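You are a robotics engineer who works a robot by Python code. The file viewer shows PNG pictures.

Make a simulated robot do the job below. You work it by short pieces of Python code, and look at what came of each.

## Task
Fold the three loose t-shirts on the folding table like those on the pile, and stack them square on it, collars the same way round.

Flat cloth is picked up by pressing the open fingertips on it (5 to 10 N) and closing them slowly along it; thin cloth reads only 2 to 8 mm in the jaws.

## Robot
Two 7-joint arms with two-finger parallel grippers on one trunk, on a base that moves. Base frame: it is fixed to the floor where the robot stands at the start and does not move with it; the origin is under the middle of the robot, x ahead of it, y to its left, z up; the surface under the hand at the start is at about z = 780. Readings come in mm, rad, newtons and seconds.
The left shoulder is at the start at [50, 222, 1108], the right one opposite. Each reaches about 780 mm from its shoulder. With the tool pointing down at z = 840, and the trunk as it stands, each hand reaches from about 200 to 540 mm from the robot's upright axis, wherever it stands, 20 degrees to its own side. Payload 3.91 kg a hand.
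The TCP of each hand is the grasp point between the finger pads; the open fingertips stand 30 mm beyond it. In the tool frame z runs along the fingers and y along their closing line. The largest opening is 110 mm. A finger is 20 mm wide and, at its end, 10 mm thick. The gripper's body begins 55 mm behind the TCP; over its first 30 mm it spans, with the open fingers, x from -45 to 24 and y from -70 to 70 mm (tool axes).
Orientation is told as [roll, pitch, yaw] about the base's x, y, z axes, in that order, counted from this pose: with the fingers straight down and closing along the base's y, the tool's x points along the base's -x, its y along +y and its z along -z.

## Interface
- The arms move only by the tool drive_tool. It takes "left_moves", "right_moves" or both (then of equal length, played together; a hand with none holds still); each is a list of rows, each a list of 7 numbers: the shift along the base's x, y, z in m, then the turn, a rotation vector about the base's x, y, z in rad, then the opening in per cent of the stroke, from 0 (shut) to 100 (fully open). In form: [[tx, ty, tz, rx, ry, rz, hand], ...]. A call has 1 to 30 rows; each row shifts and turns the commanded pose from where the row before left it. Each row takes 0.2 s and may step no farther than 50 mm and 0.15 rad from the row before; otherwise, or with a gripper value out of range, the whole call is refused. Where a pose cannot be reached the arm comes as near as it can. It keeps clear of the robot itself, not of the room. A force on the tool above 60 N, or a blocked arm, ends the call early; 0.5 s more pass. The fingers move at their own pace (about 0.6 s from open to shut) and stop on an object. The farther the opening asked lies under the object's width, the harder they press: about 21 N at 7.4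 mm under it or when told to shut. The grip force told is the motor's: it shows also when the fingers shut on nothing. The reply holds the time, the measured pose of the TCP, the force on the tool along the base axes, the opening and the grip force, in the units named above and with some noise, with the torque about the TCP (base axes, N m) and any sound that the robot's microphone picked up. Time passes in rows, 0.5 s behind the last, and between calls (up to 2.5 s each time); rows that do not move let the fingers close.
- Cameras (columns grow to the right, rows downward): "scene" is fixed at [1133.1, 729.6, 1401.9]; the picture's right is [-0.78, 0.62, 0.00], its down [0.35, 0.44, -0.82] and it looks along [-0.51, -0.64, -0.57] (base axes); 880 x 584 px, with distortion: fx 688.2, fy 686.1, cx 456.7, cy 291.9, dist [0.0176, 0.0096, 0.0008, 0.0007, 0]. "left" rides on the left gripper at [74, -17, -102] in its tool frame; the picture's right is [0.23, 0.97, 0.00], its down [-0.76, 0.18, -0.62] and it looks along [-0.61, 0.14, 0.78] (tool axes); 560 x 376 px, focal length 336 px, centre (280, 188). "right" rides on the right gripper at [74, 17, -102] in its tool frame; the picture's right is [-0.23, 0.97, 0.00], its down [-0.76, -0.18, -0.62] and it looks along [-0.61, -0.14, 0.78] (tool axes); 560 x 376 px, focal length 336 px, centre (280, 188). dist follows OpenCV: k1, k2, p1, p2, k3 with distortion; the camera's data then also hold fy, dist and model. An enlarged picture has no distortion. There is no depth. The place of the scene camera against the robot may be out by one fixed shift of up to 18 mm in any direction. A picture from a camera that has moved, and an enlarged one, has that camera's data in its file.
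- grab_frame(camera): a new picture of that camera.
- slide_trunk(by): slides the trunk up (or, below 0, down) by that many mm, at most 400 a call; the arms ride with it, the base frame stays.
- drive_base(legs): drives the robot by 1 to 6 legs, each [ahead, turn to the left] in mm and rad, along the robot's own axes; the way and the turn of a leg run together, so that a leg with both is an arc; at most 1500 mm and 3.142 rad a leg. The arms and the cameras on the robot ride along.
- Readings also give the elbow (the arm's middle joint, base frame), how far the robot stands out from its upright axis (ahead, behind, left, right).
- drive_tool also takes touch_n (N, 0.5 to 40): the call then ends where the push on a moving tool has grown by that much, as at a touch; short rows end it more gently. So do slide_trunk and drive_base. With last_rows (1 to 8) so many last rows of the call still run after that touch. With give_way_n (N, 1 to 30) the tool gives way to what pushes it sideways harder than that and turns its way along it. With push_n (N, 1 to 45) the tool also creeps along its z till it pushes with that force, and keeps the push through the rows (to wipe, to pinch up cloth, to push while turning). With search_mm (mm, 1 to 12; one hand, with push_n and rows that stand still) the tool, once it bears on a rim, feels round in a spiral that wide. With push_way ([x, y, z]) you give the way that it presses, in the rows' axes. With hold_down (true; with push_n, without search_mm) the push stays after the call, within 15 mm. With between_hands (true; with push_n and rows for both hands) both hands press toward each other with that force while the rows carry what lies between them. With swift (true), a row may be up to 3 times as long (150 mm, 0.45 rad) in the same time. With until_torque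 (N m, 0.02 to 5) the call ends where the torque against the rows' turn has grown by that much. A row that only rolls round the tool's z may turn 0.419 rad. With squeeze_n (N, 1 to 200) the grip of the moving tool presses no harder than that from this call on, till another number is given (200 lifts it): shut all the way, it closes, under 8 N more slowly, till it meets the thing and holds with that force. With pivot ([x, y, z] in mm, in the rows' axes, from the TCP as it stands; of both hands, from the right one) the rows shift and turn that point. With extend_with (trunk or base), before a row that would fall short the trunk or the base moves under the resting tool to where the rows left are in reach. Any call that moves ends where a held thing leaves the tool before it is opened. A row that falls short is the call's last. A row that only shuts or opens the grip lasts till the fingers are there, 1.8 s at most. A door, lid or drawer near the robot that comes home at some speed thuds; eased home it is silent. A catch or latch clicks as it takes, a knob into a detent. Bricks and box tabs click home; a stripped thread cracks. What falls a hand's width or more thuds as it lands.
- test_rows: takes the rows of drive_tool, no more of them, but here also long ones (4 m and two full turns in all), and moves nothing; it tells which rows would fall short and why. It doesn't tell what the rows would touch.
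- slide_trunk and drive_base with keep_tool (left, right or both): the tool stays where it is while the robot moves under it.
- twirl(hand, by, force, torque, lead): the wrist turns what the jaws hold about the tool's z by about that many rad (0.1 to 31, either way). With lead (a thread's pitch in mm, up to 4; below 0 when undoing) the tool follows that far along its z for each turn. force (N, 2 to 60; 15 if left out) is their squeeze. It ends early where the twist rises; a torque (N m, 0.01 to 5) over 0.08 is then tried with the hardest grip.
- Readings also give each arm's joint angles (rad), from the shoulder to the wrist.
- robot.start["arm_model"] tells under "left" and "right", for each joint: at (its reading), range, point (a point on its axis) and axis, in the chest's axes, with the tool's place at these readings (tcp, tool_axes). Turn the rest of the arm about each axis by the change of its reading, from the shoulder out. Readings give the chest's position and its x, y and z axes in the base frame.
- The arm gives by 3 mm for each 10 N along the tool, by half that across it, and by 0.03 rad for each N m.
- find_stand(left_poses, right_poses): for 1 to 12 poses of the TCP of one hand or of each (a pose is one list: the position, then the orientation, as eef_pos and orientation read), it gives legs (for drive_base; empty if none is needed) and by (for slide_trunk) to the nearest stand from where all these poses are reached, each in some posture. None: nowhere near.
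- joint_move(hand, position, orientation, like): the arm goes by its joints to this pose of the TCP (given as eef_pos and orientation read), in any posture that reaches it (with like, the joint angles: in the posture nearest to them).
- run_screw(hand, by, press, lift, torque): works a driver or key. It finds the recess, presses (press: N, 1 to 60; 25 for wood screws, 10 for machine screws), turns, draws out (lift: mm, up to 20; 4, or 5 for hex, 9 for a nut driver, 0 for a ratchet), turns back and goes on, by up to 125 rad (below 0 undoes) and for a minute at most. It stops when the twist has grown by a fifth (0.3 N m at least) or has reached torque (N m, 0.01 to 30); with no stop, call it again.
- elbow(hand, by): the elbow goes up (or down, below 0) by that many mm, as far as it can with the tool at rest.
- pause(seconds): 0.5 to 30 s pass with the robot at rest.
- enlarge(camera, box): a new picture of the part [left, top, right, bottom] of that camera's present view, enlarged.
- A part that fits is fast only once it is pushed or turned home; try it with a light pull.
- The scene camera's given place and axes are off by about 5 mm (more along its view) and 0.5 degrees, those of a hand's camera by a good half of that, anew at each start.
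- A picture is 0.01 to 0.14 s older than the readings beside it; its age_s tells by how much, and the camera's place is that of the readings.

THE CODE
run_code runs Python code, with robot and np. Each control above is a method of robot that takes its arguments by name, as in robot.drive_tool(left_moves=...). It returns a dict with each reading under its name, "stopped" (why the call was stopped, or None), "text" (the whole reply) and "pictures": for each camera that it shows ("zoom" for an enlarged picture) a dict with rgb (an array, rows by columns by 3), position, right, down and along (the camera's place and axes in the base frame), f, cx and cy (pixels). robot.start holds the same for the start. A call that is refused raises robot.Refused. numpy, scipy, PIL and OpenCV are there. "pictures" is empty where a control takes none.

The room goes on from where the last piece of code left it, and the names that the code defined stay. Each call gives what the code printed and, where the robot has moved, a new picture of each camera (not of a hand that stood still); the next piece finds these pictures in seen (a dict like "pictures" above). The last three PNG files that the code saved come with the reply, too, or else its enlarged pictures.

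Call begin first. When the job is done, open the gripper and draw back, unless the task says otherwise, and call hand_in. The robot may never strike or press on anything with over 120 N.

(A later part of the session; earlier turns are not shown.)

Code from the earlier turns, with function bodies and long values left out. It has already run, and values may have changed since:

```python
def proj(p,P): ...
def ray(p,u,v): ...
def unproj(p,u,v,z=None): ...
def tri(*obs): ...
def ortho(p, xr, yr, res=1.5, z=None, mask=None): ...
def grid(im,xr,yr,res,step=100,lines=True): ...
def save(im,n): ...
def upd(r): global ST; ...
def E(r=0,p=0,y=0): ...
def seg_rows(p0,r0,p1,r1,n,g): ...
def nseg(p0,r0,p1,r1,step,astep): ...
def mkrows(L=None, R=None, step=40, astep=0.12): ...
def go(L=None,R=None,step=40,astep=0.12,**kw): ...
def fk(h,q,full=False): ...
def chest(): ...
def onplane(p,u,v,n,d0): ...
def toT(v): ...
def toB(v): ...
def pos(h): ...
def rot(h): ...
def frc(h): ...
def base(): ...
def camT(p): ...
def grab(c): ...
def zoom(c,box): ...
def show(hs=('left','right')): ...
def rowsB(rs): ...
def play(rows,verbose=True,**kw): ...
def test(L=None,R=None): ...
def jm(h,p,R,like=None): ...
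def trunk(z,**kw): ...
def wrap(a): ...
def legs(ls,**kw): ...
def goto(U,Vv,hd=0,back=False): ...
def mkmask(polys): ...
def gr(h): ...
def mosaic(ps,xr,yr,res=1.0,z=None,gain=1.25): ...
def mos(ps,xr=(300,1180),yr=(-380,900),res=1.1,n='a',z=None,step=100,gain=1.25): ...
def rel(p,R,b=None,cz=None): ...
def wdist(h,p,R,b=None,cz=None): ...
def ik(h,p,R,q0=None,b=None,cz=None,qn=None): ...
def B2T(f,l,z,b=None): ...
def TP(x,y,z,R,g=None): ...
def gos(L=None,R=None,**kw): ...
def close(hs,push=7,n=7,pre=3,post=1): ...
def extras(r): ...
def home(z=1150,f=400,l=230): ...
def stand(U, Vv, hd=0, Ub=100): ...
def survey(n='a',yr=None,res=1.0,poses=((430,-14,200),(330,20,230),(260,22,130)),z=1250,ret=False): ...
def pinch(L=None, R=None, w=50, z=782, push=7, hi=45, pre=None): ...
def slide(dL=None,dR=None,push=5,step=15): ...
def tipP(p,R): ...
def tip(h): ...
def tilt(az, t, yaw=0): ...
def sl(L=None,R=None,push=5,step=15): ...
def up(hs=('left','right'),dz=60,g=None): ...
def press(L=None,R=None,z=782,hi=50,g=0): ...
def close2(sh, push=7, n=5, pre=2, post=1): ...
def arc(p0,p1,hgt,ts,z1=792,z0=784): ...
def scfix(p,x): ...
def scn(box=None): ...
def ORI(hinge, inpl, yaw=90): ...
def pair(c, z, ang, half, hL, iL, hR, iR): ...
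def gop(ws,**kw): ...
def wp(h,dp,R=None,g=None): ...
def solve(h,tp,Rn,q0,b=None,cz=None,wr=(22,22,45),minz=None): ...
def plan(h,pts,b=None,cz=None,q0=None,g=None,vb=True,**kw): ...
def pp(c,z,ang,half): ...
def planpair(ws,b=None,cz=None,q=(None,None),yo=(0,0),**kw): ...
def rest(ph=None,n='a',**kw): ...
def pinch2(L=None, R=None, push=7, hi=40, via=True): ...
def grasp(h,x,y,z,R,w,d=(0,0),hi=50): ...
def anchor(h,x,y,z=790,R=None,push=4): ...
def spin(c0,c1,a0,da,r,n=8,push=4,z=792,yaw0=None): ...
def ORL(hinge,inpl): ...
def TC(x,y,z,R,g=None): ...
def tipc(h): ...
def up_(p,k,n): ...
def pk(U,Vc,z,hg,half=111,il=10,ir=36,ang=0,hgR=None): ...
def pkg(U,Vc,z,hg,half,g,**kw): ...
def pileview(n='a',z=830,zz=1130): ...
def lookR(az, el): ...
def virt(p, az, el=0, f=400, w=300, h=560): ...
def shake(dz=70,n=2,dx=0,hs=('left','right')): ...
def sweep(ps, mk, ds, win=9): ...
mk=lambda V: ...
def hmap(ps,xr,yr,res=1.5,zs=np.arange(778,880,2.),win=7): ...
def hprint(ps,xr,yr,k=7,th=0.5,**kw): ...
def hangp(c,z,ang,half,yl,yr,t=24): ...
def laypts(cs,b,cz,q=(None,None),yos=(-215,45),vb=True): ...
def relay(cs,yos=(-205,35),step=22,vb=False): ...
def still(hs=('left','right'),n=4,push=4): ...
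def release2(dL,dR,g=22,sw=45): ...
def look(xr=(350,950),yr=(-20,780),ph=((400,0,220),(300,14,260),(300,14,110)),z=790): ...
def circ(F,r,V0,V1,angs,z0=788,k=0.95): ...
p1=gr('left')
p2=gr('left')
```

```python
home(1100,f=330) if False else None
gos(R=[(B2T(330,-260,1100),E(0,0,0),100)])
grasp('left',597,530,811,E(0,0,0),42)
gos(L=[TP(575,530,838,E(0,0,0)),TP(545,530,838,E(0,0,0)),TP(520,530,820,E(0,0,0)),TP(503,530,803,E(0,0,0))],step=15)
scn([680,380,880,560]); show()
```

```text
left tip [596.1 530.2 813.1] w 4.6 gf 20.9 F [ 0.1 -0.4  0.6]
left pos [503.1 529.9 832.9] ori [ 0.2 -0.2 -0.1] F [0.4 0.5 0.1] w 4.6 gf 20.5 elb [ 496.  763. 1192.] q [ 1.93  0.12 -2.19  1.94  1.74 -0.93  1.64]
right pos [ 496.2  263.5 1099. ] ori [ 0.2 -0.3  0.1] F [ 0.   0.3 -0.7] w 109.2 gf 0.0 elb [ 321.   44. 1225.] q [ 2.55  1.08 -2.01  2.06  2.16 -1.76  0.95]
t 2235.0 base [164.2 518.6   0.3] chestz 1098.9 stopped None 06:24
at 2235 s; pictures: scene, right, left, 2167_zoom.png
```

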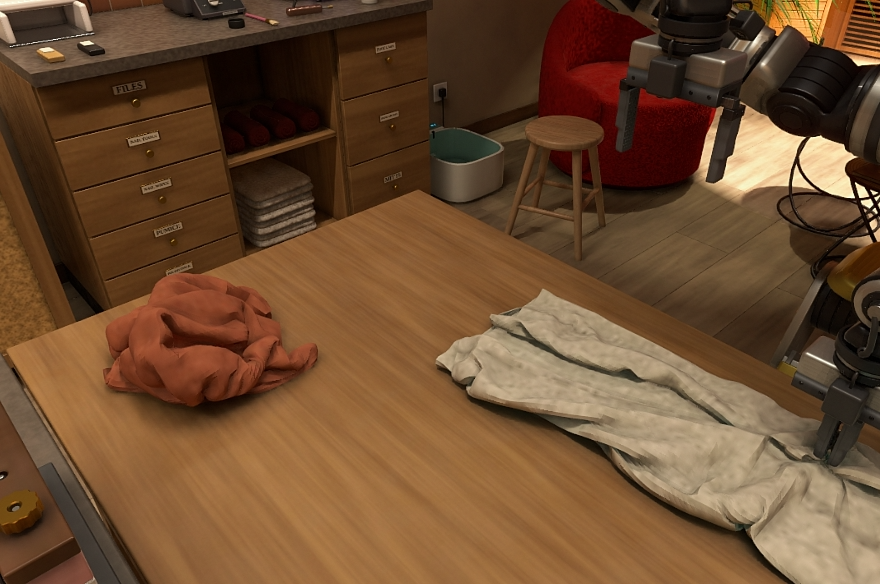

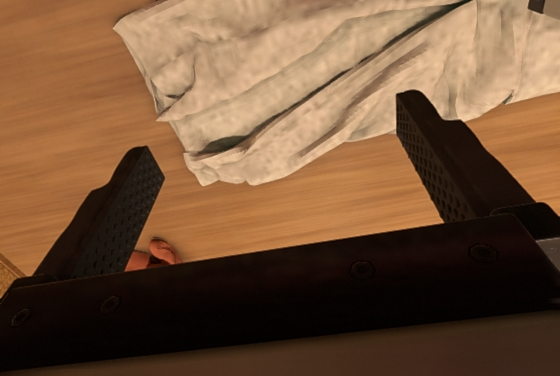

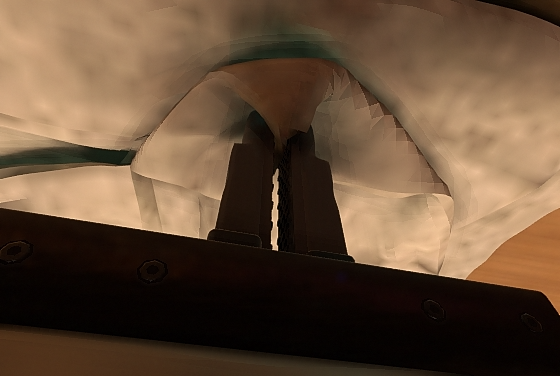

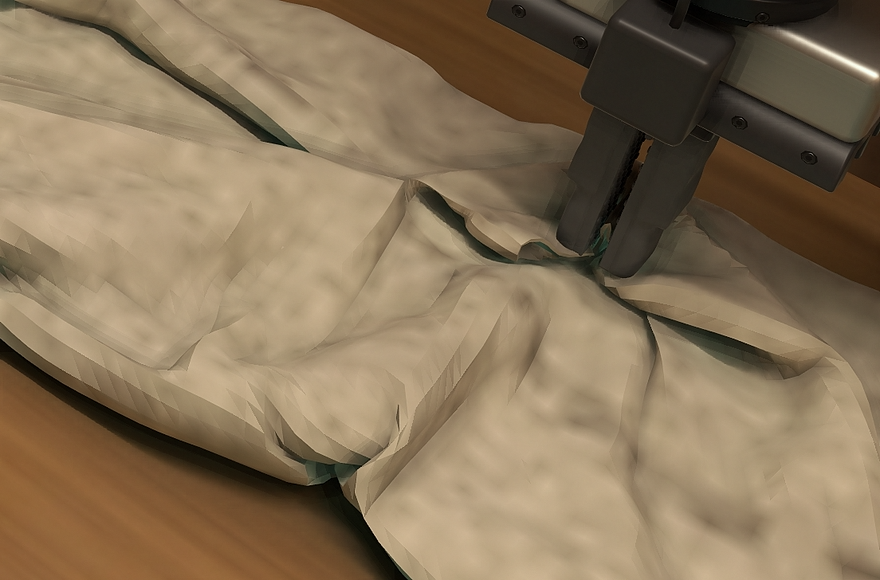

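```python
gos(L=[wp('left',[0,0,0],None,30),wp('left',[-10,0,5],None,55),wp('left',[-40,0,20],None,55),wp('left',[-40,0,80],None,55)],step=14)
gos(L=[(np.array([480,540,960.]),E(0,8,0),100)])
p1=gr('left')
mos([p1],xr=(420,720),yr=(380,720),res=0.35,z=800,step=20,gain=1.0,n='b')
ps=look(xr=(380,800),yr=(30,760))
```

```text
at 2247 s; pictures: scene, right, left, b.png, a.png
```

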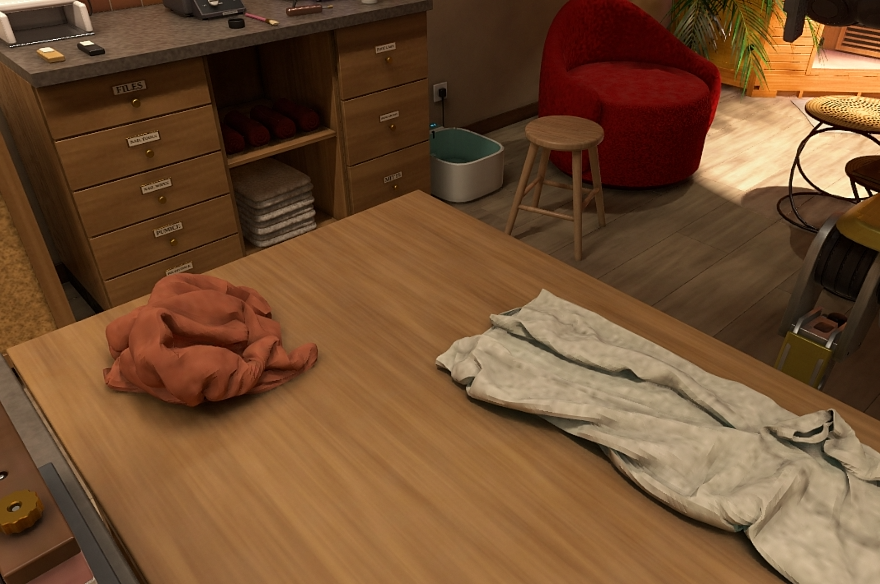

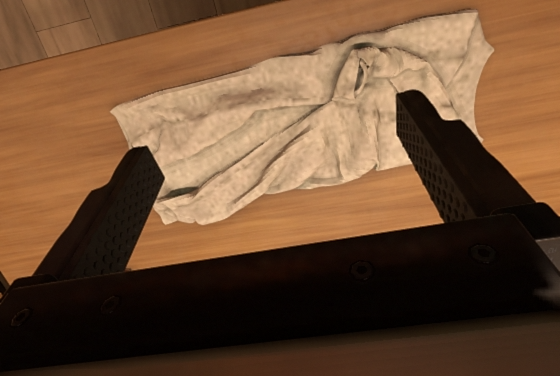

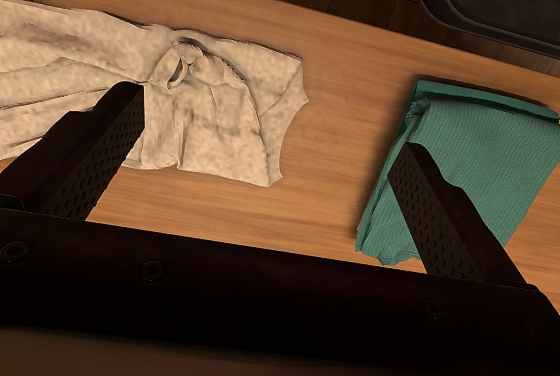

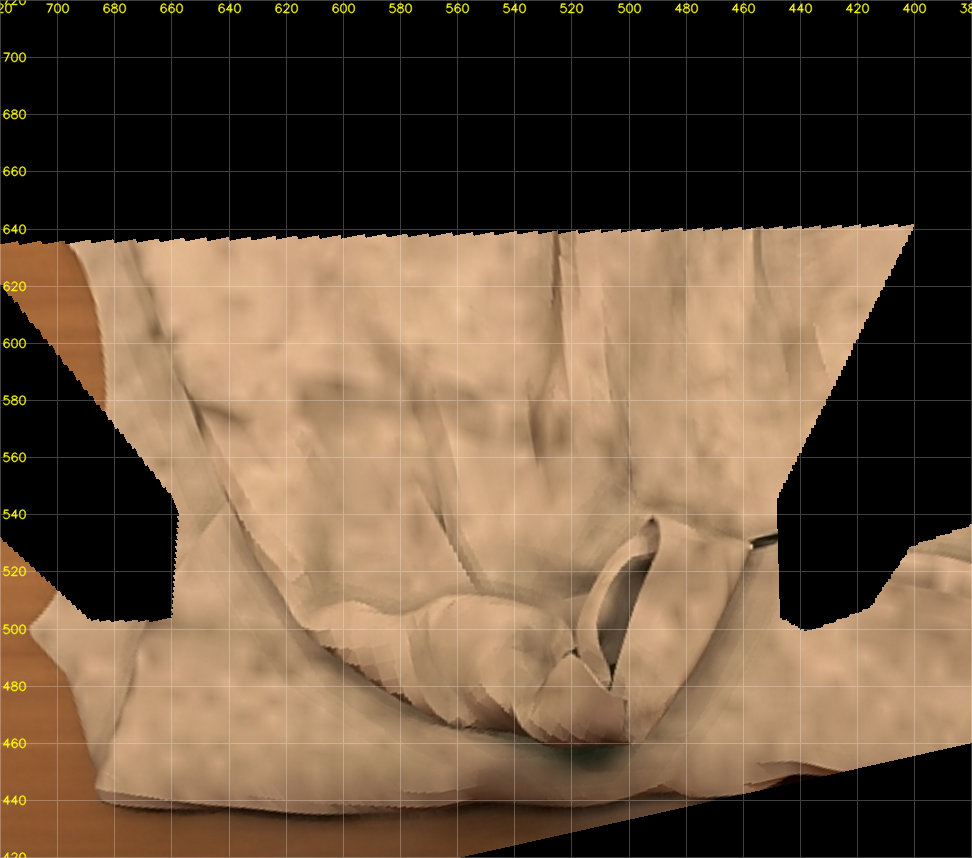

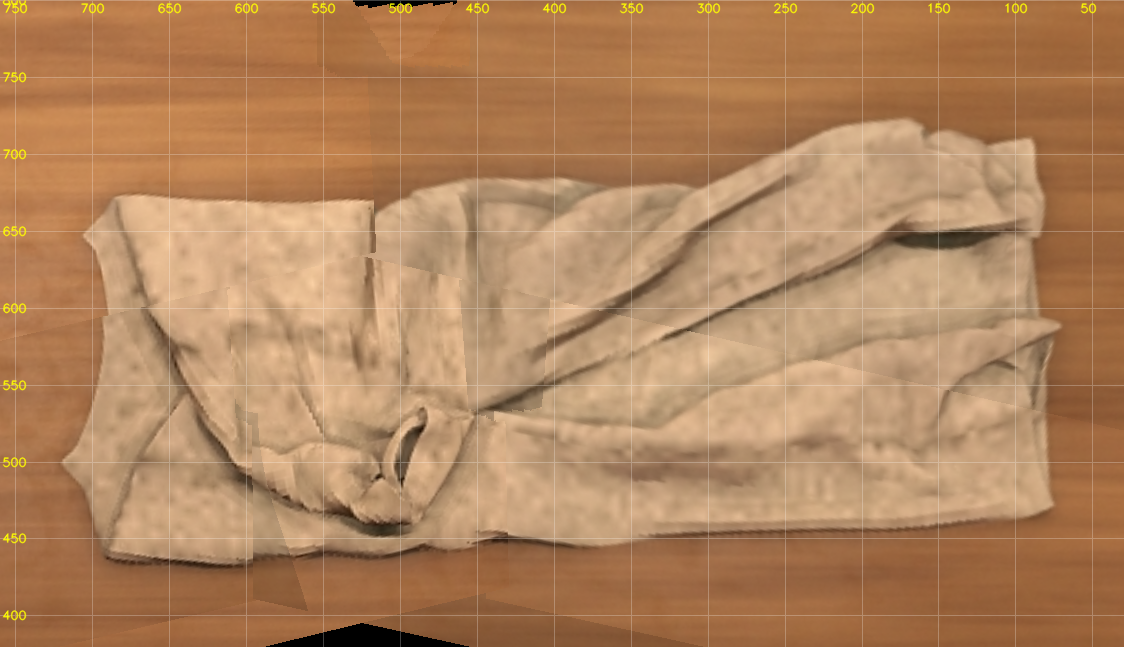

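```python
trunk(1100)
gos(R=[(B2T(330,-260,1100),E(0,0,0),100)])
gos(L=[(np.array([490,540,930.]),E(0,15,0),100)])
p1=gr('left'); save(p1['rgb'],'b') if False else None
z1=zoom('left',[140,60,420,250])
gos(L=[(np.array([490,480,930.]),E(0,15,0),100)])
p2=gr('left')
z2=zoom('left',[180,60,460,250])
z3=scn([740,390,880,490])
hprint([p1,p2],(450,560),(450,620),k=5)
```

```text
560    .    .    .    .    .  808  800  804  806  808  878  808  808  818  822  822  806  806  804  804  804  804  828
552    .    .    .    .    .    .  802  804  804  806    .  812  810  814  820  816  808  808  804  804  806  806    .
545    .    .    .    .    .    .  804  804  806  806    .  806  812  814  818  818  812  810  804  804  808  810    .
537    .    .    .  816  820    .    .  806  808  808  806  808  812  814  818    .    .    .  810  804  804  806  808
530    .    .    .    .    .    .    .  808  810  810  810  810  812  818  820  878    .  826    .    .  810  810  810
522    .    .    .    .    .    .    .    .  810  812  810    .    .    .    .  878  828  830  828    .    .    .    .
515    .    .    .    .    .    .    .    .  810  810  808  794    .  864  820  824  828  830    .    .    .    .    .
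507    .    .    .    .    .    .    .    .  810  810  808  804  810    .  824  826  828  830    .    .    .    .    .
500    .    .    .    .    .    .    .  812  814  816  816  818  816    .  826  826  826  824  822  820  816    .    .
492    .    .    .    .    .    .    .  812    .    .  822  824  818    .  826  826  826  826    .  820  816    .    .
485  812    .    .    .    .    .  812  816    .    .  822  826  826  824  826  826  826    .  822  818  816    .  788
477  806  796  798    .  802  808  810  814    .    .  824    .    .    .    .  826  826    .  820  820    .  878  794
470  804  796  798  796  800  806  810  810  810  812  822  826    .    .    .    .    .    .  818    .    .    .    .
462  800  800  798  796  800  804  804    .  800  806  820  826  778  780    .    .    .    .    .    .    .    .    .
455  800  804  800  800  802  798  800    .  798  806    .  784  782  780  792  778    .    .    .    .    .    .  796
     620  612  605  598  590  582  575  568  560  552  545  538  530  522  515  508  500  492  485  478  470  462  455
at 2253 s; pictures: scene, right, left, 2192_zoom.png, 2196_zoom.png, 2197_zoom.png
```

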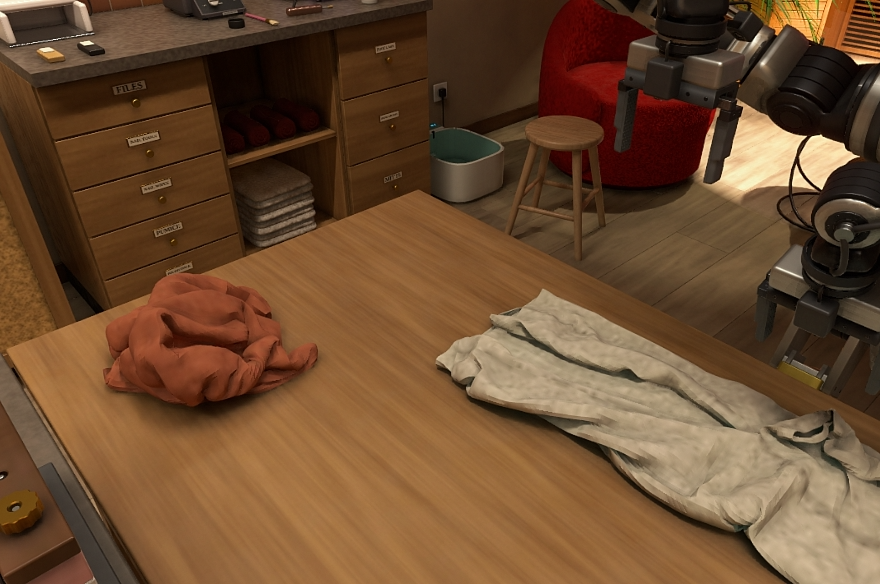

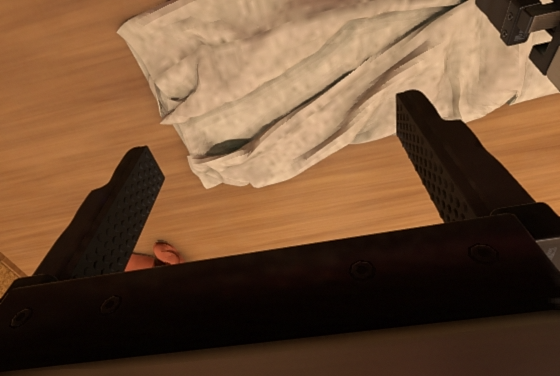

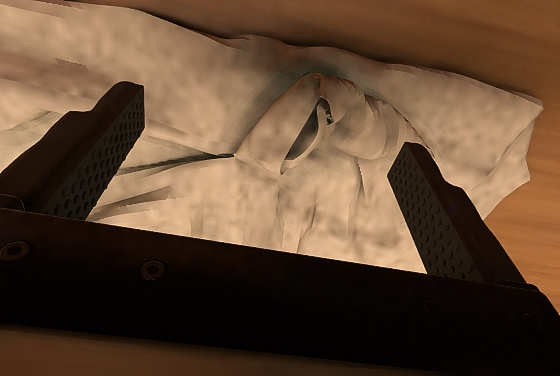

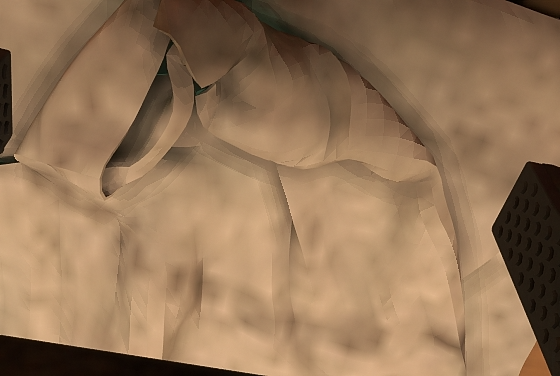

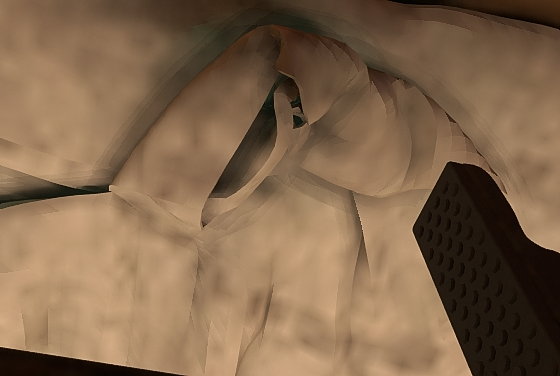

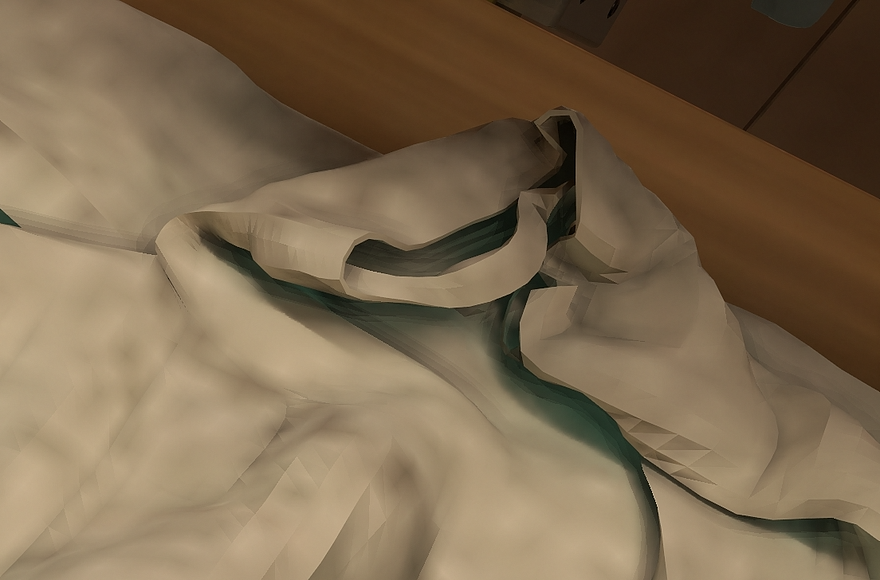

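```python
grasp('left',520,488,812,E(0,0,0),36)
scn([740,370,880,470])
gos(L=[TP(516,480,835,E(0,0,0)),TP(506,464,838,E(0,0,0)),TP(498,450,822,E(0,0,0)),TP(494,444,803,E(0,0,0))],step=12)
scn([720,370,860,470])
gos(L=[wp('left',[0,-2,0],None,22),wp('left',[-12,-14,4],None,30),wp('left',[-25,-25,30],None,30),wp('left',[-25,-25,70],None,60)],step=14)
gos(L=[(np.array([480,510,930.]),E(0,15,0),100)])
p1=gr('left');mos([p1],xr=(400,620),yr=(400,680),res=0.3,z=810,step=20,gain=1.0,n='b')
scn([740,370,880,470])
```

```text
left tip [520.1 487.7 810.2] w 2.0 gf 5.8 F [-0.4 -0.6  0.3]
at 2267 s; pictures: scene, left, b.png
```

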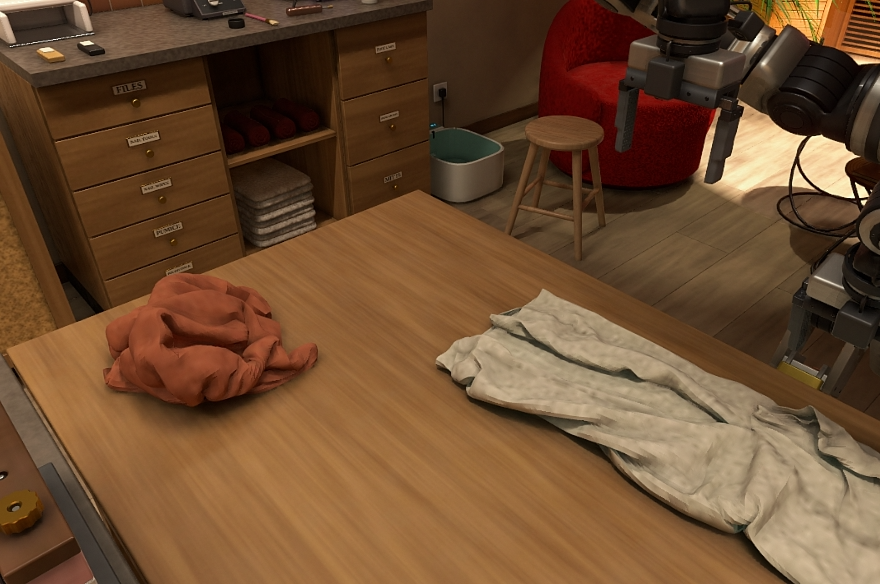

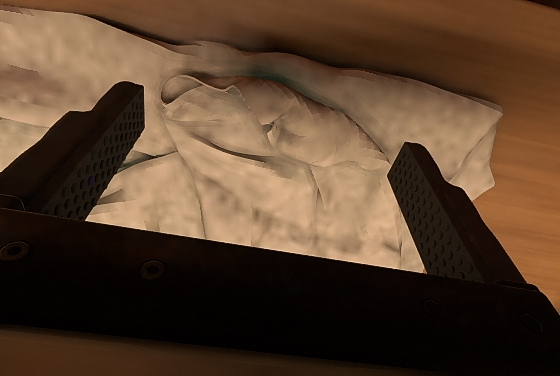

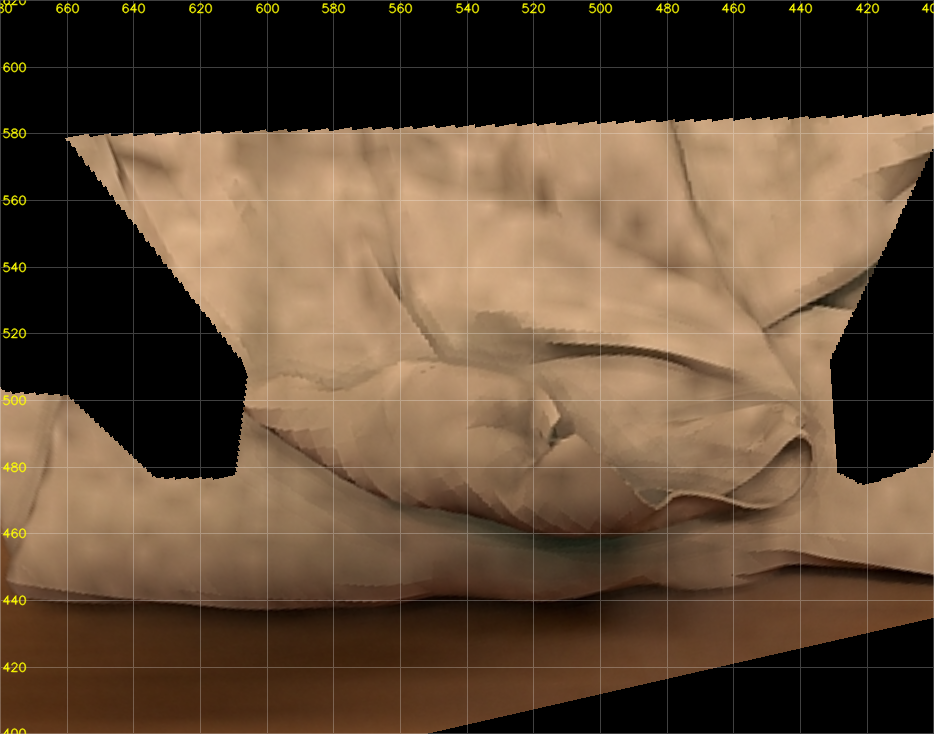

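```python
gos(L=[(np.array([480,570,930.]),E(0,15,0),100)])
p2=gr('left')
hprint([p1,p2],(450,545),(470,620),k=5)
scn([760,380,880,480])
```

```text
545  818  820  800  802  788  802  804  802  802  804  806  806  778  810  808  804  810  812  806  796
537  796  796  798  798  796  798  802  804  804  804  806  808  782  782  778  810  810    .    .    .
530  800  800  800  800  802  800  802  806  806  804  810  808  796  800  780  778  778  778  778    .
522  810  808  802  804  806  804  800    .  804  804  802  778  804  804  794  790  784  782  778  778
515  810    .    .    .  804  804    .    .    .  804  804  788  796  812  812  808  806  796    .    .
507    .    .    .    .    .  804  810  814  814  812  808  804  804  826  830  828  820    .    .    .
500    .  790  790  794  804  814  820  822  822  822    .  820  812  808  808  846    .    .    .    .
492  778  784  792  794  798  810  820  826    .    .    .  788  806  812  814    .    .    .    .    .
485  792  792  794  794  796  798  818    .    .    .  818  820  814  816  822  824    .    .    .    .
477  832  792  794  794  796  796  790  796    .    .    .  826    .    .    .    .    .    .    .    .
470    .    .  794  792  794  794  794  798  794  778  778  788  790  780  778    .    .    .    .    .
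462  800    .  794  792  800  796    .    .  794  802  792  788  786  778  778  778  778  824    .  830
455  800  800  794  796  802  798  838  846    .  778  778  780  788  786  790  808  826  812    .  838
     620  612  605  598  590  582  575  568  560  552  545  538  530  522  515  508  500  492  485  478
at 2268 s; pictures: scene, left, 2218_zoom.png
```

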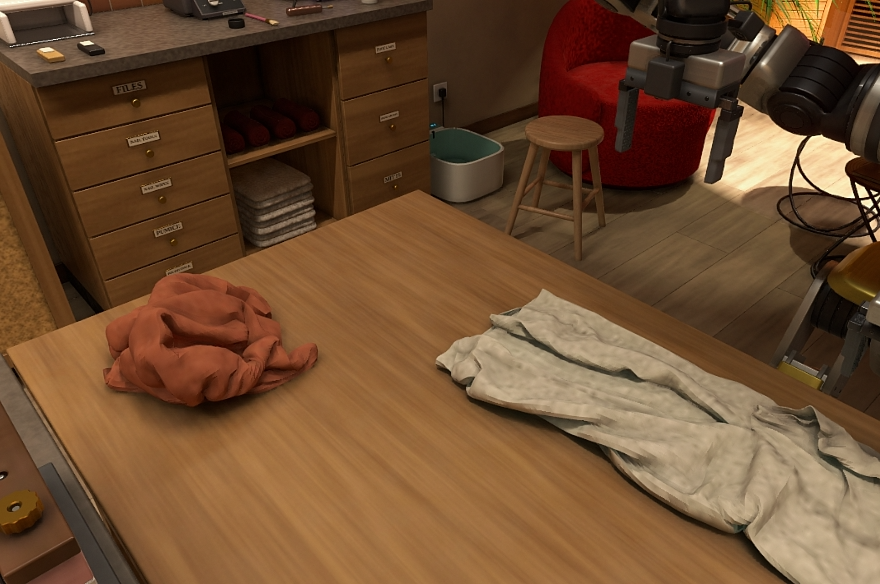

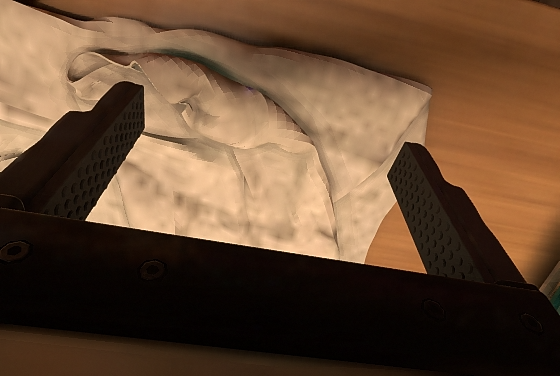

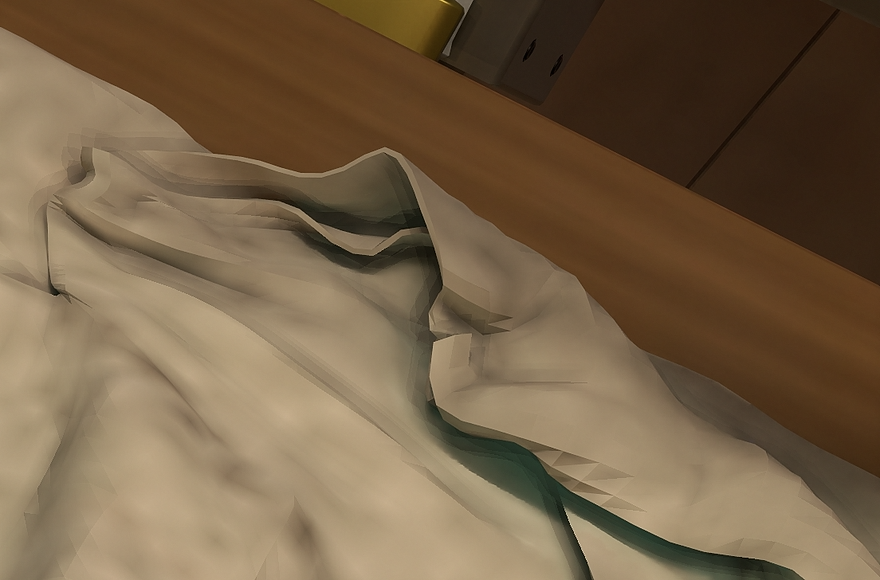

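```python
grasp('left',502,533,808,E(0,0,0),40)
gos(L=[TP(494,536,832,E(0,0,0)),TP(474,545,838,E(0,0,0)),TP(454,553,822,E(0,0,0)),TP(444,557,800,E(0,0,0))],step=12)
scn([760,380,880,480])
gos(L=[wp('left',[0,0,0],None,22),wp('left',[-15,5,2],None,30),wp('left',[-35,10,20],None,30),wp('left',[-35,10,70],None,60)],step=14)
gos(L=[(np.array([480,530,930.]),E(0,15,0),100)])
p1=gr('left');mos([p1],xr=(400,620),yr=(400,680),res=0.3,z=805,step=20,gain=1.0,n='b')
```

```text
left tip [501.7 533.  807.3] w 3.6 gf 6.4 F [ 0.6  0.8 -0.3]
at 2282 s; pictures: scene, left, b.png
```

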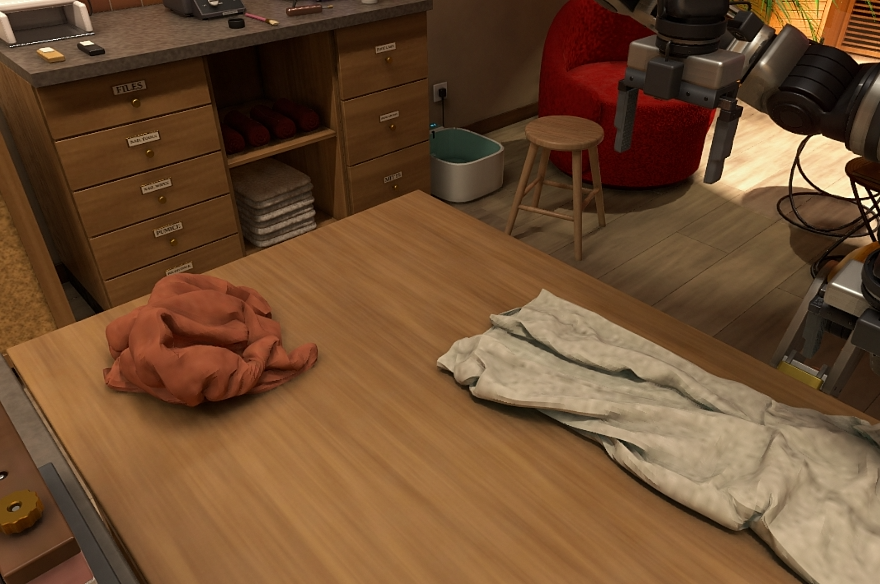

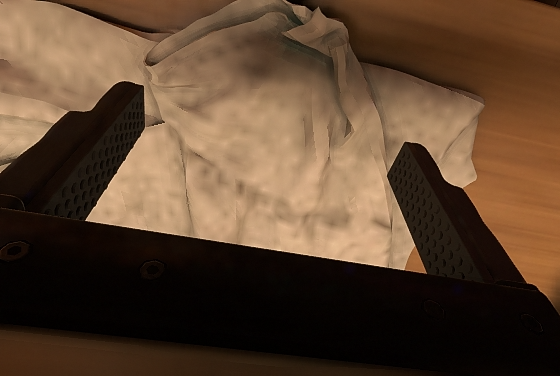

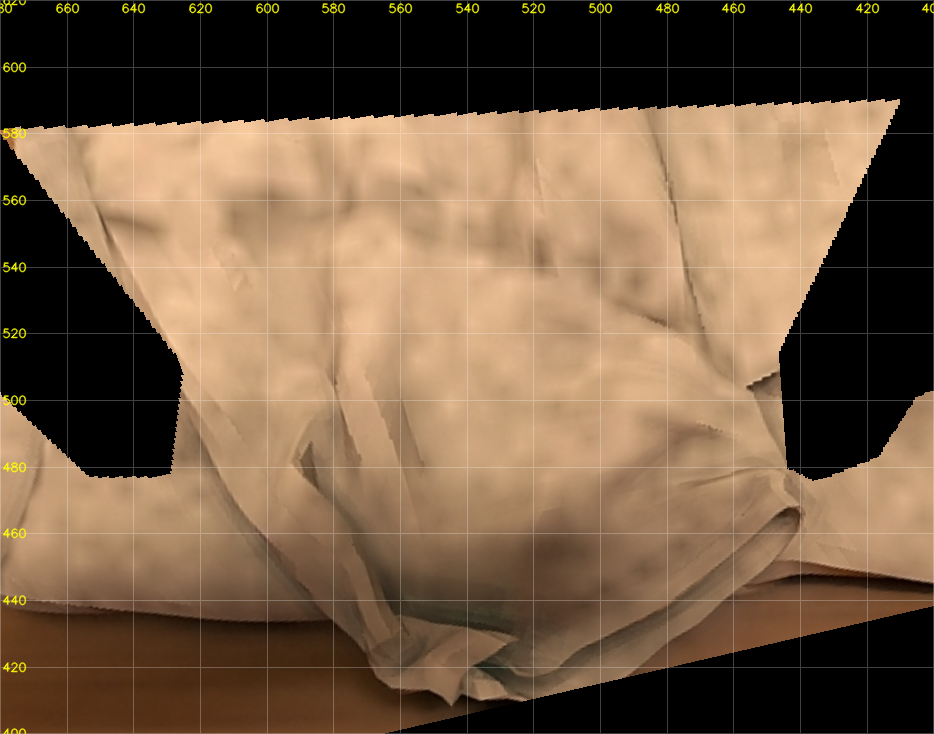

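```python
ps=look(xr=(380,800),yr=(30,760))
```

```text
at 2290 s; pictures: scene, right, left, a.png
```

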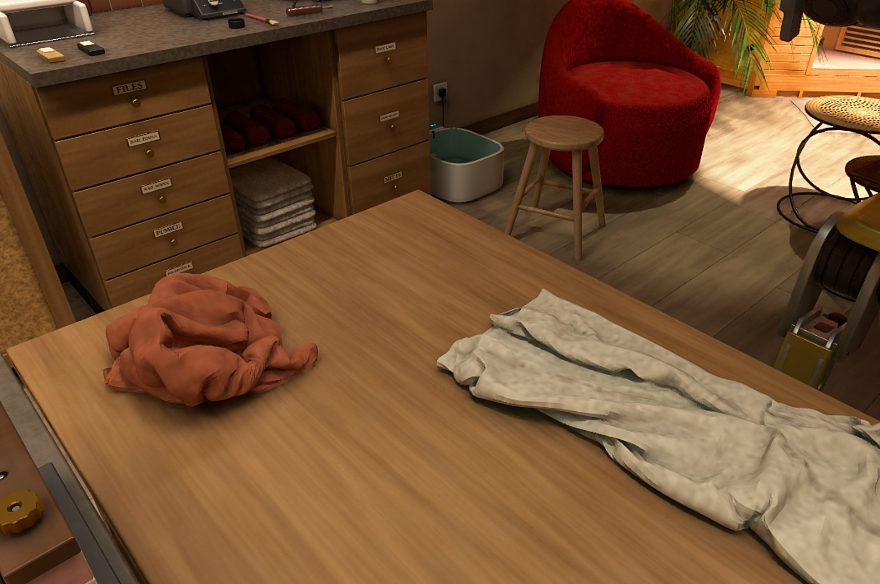

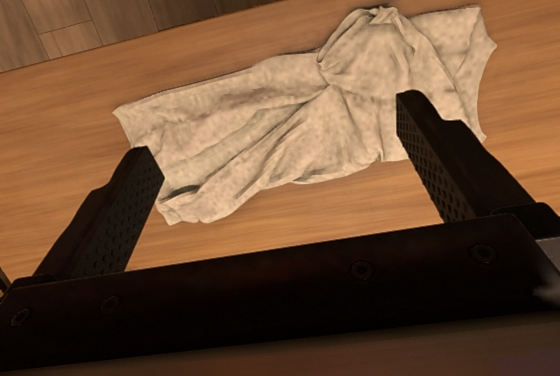

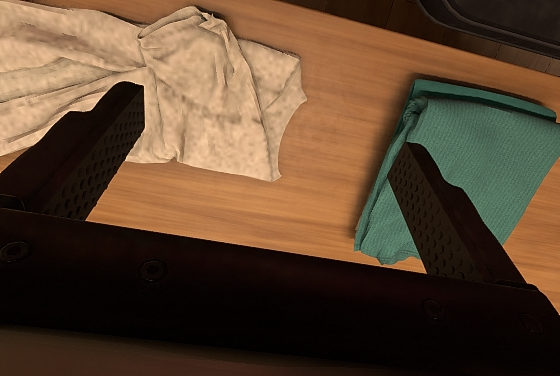

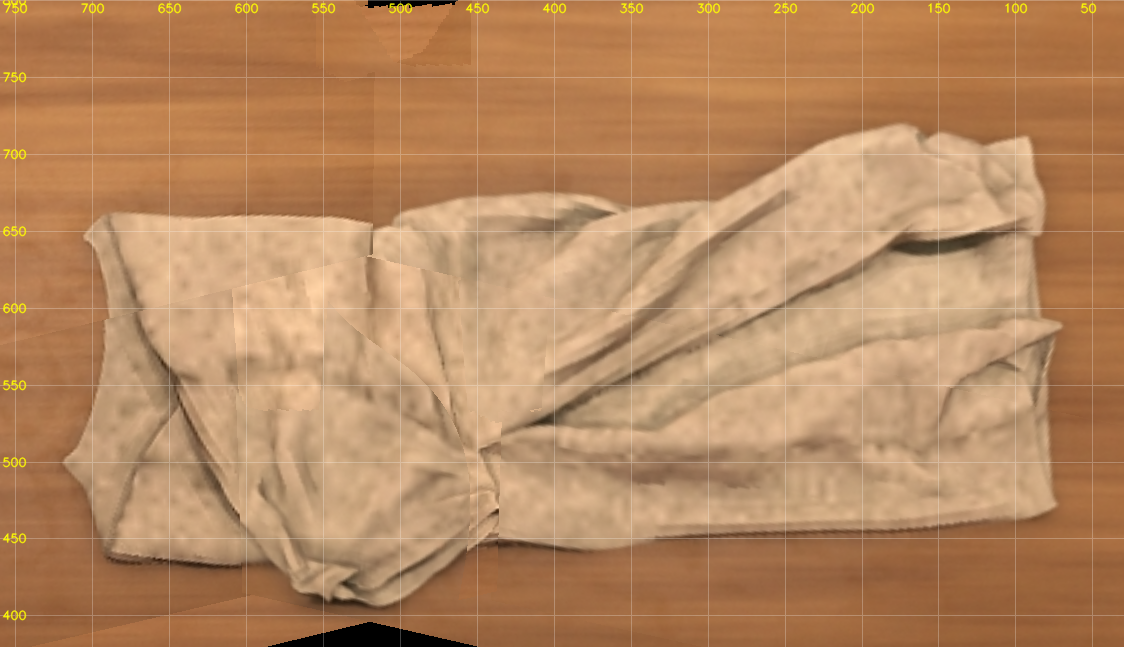

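```python
trunk(1080)
press(L=(622,590,E(0,0,0),790),R=(452,645,E(0,0,0),788),g=0) if False else None
gos(L=[TP(622,590,845,tilt(0,-6,0),85)],R=[TP(452,646,845,E(0,0,0),32)])
gos(L=[TP(622,590,793,tilt(0,-6,0),85)],R=[TP(452,646,790,E(0,0,0),32)],step=20)
still(n=4,push=4); print(tip('left'),tip('right'))
sl(L=[(670,592)],R=[(452,646)],push=4,step=8)
up(dz=50)
gos(L=[TP(630,455,845,E(0,0,0),85)],R=[TP(465,392,845,E(0,0,0),55)])
gos(L=[TP(630,455,797,E(0,0,0),85)],R=[TP(465,392,792,E(0,0,0),55)],step=20)
still(n=4,push=4); print(tip('left'),tip('right'))
sl(L=[(680,457,tilt(0,5,0))],R=[(465,392)],push=4,step=8)
up(dz=70)
ps=look(xr=(380,800),yr=(30,760))
```

```text
NOT MOVED right hand would fall short: row 1 (row 1: the arm would meet the other arm; short by 128.0 mm and 0.105 rad; the last pose is in reach with the trunk moved by 50.0 mm; with extend_with the robot looks for a place from which the rows are in reach)
Traceback (most recent call last):
  File "code240", line 3, in <module>
    gos(L=[TP(622,590,845,tilt(0,-6,0),85)],R=[TP(452,646,845,E(0,0,0),32)])
    ~~~^^^^^^^^^^^^^^^^^^^^^^^^^^^^^^^^^^^^^^^^^^^^^^^^^^^^^^^^^^^^^^^^^^^^^
  File "code26", line 8, in gos
    print('NOT MOVED',r['text']); raise RuntimeError('reach')
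                                  ^^^^^^^^^^^^^^^^^^^^^^^^^^^
RuntimeError: reach
at 2293 s; pictures: scene, right, left
```

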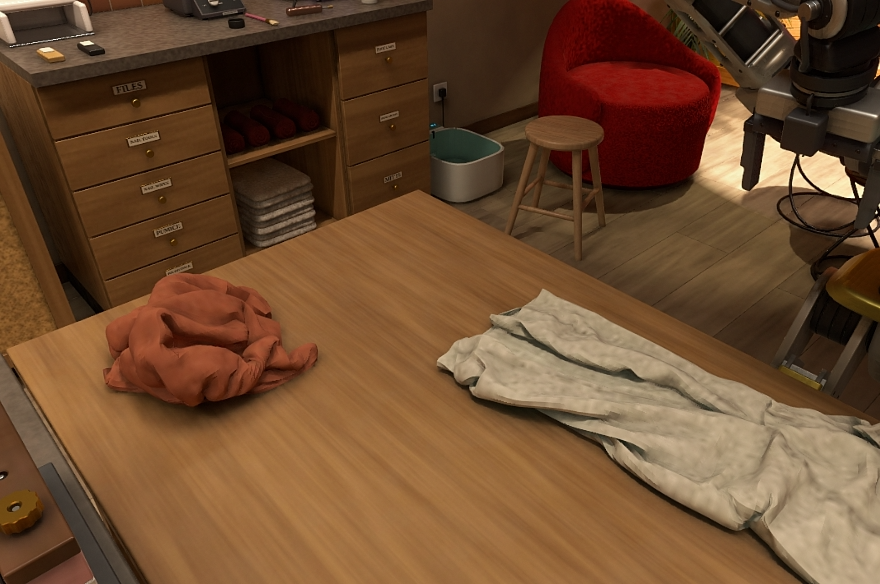

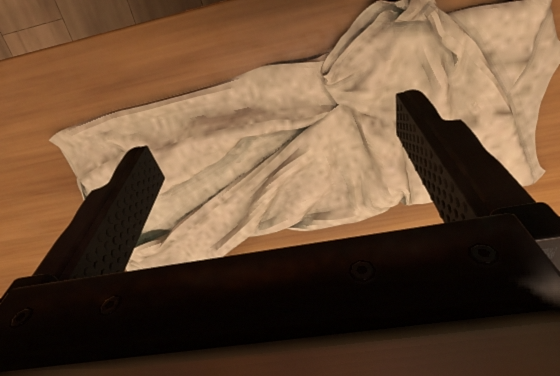

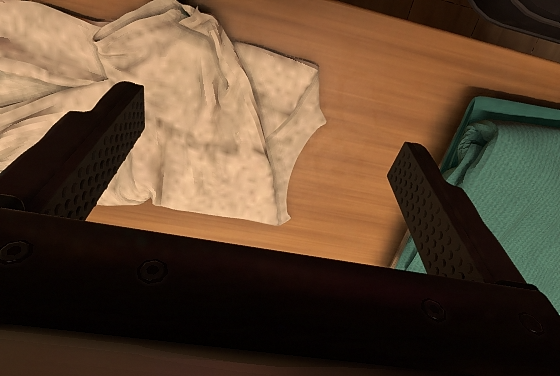

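```python
gos(L=[TP(440,690,900,E(0,0,0),32)],R=[TP(622,500,900,E(0,0,0),85)])
gos(L=[TP(452,646,845,E(0,0,0),32)],R=[TP(622,588,845,E(0,0,0),85)])
gos(L=[TP(452,646,790,E(0,0,0),32)],R=[TP(622,588,793,E(0,0,0),85)],step=20)
still(n=4,push=4); print(tip('left'),tip('right'))
sl(R=[(670,590)],L=[(452,646)],push=4,step=8)
up(dz=60)
gos(L=[TP(470,680,900,E(0,0,0),85)],R=[TP(600,400,900,E(0,0,0),55)])
gos(L=[TP(600,600,900,E(0,0,0),85)],R=[TP(465,370,900,E(0,0,0),55)])
gos(L=[TP(630,455,845,E(0,0,0),85)],R=[TP(465,392,845,E(0,0,0),55)])
gos(L=[TP(630,455,797,E(0,0,0),85)],R=[TP(465,392,792,E(0,0,0),55)],step=20)
still(n=4,push=4); print(tip('left'),tip('right'))
sl(L=[(680,457,tilt(0,5,0))],R=[(465,392)],push=4,step=8)
up(dz=70)
ps=look(xr=(380,800),yr=(30,760))
```

```text
[450.48 646.13 786.07] [622.92 587.26 787.17]
  left tip [452.4 647.6 784.5] F [-0.4 -0.7  3.6]
  right tip [669.5 589.1 786.5] F [-1.8  0.   2.1]
[630.07 456.51 792.  ] [466.65 391.35 785.81]
  left tip [678.1 455.6 786.7] F [-1.8 -0.7  1.7]
  right tip [464.8 391.6 783.3] F [ 2.3 -0.4  3.1]
at 2318 s; pictures: scene, right, left, a.png
```

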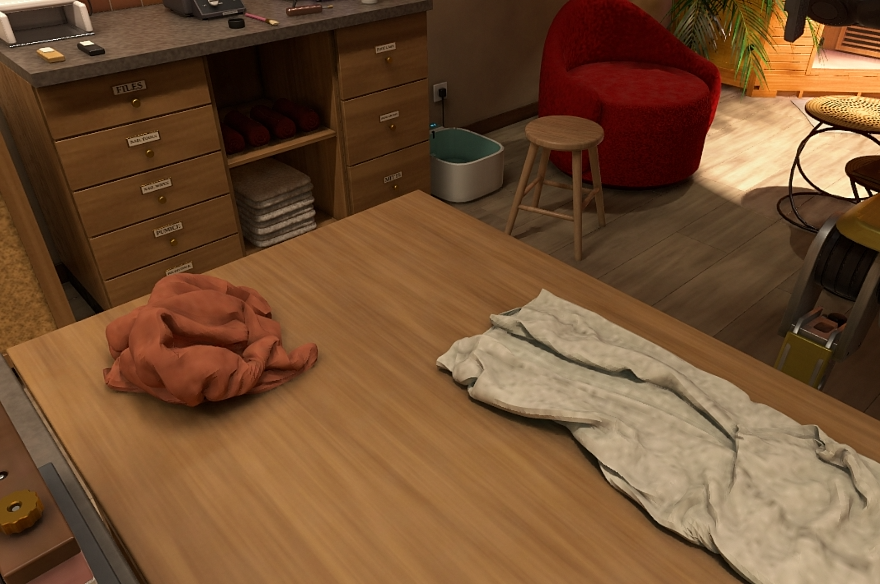

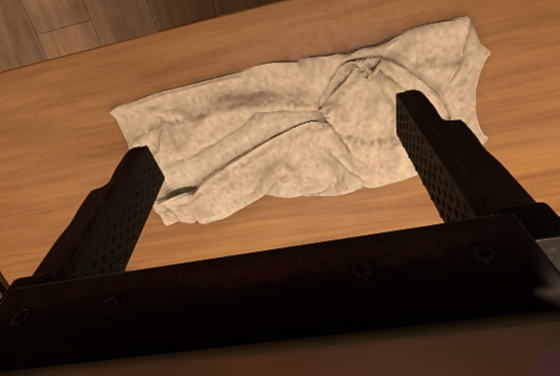

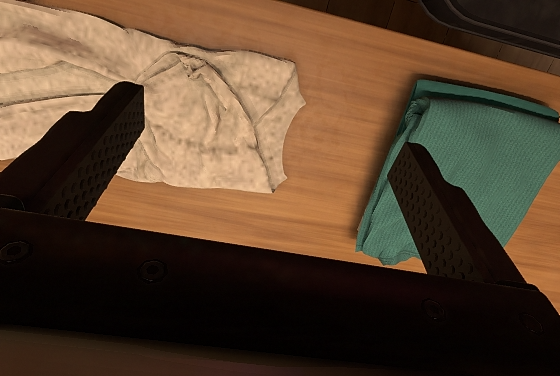

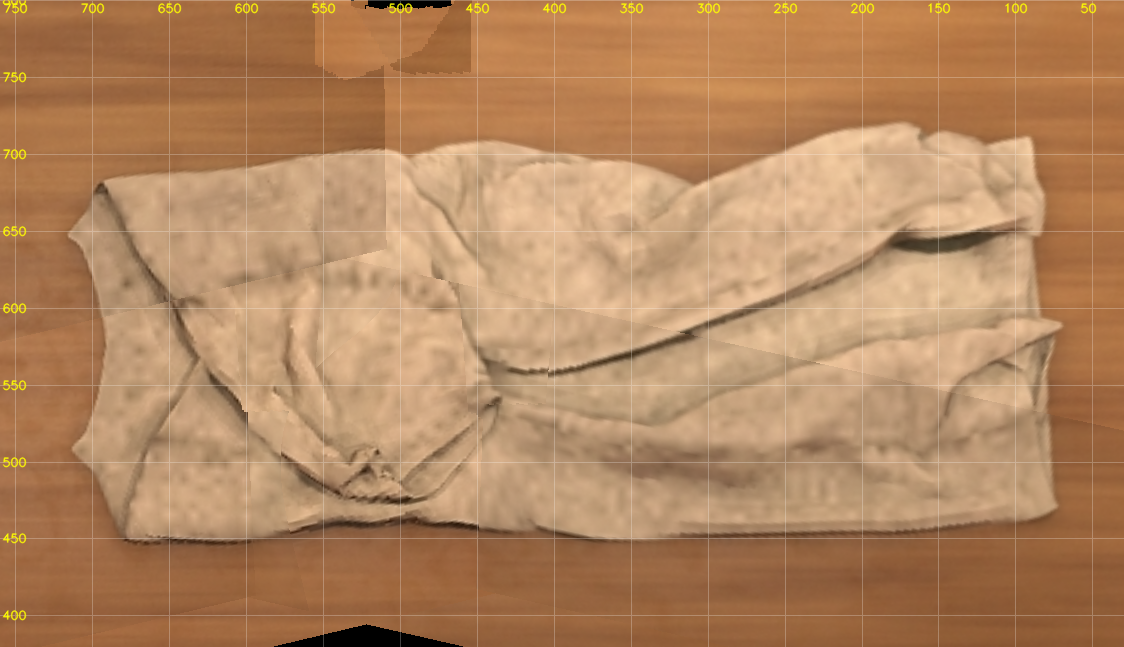

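```python
trunk(1080)
gos(L=[TP(650,680,900,E(0,0,0),70)],R=[TP(468,500,900,E(0,0,0),55)])
gos(L=[TP(655,618,845,E(0,0,0),75)],R=[TP(468,622,845,E(0,0,0),55)])
gos(L=[TP(655,618,792,E(0,0,0),75)],R=[TP(468,622,790,E(0,0,0),55)],step=20)
still(n=4,push=4); print(tip('left'),tip('right'))
sl(L=[(695,620)],R=[(462,622)],push=4,step=8)
up(dz=60)
gos(L=[TP(650,680,900,E(0,0,0),70)],R=[TP(468,330,900,E(0,0,0),75)])
gos(L=[TP(470,560,900,E(0,0,0),70)],R=[TP(640,300,900,E(0,0,0),75)])
gos(L=[TP(474,395,845,E(0,0,0),70)],R=[TP(642,325,845,E(0,0,0),85)])
gos(L=[TP(474,395,792,E(0,0,0),70)],R=[TP(642,325,796,E(0,0,0),85)],step=20)
still(n=4,push=4); print(tip('left'),tip('right'))
sl(R=[(694,325)],L=[(468,395)],push=4,step=8)
up(dz=70)
ps=look(xr=(380,800),yr=(30,760))
```

```text
[654.94 618.47 787.28] [468.53 622.63 784.39]
  left tip [695.4 618.9 785.1] F [-1.6  1.3  3.2]
  right tip [463.6 620.4 785.5] F [ 2.4 -0.5  2.4]
[474.78 395.65 786.77] [642.08 323.78 792.31]
  left tip [466.9 394.4 784.4] F [1.7 0.4 2.8]
  right tip [695.9 326.  786.5] F [-0.6 -0.4  0.8]
at 2349 s; pictures: scene, a.png
```

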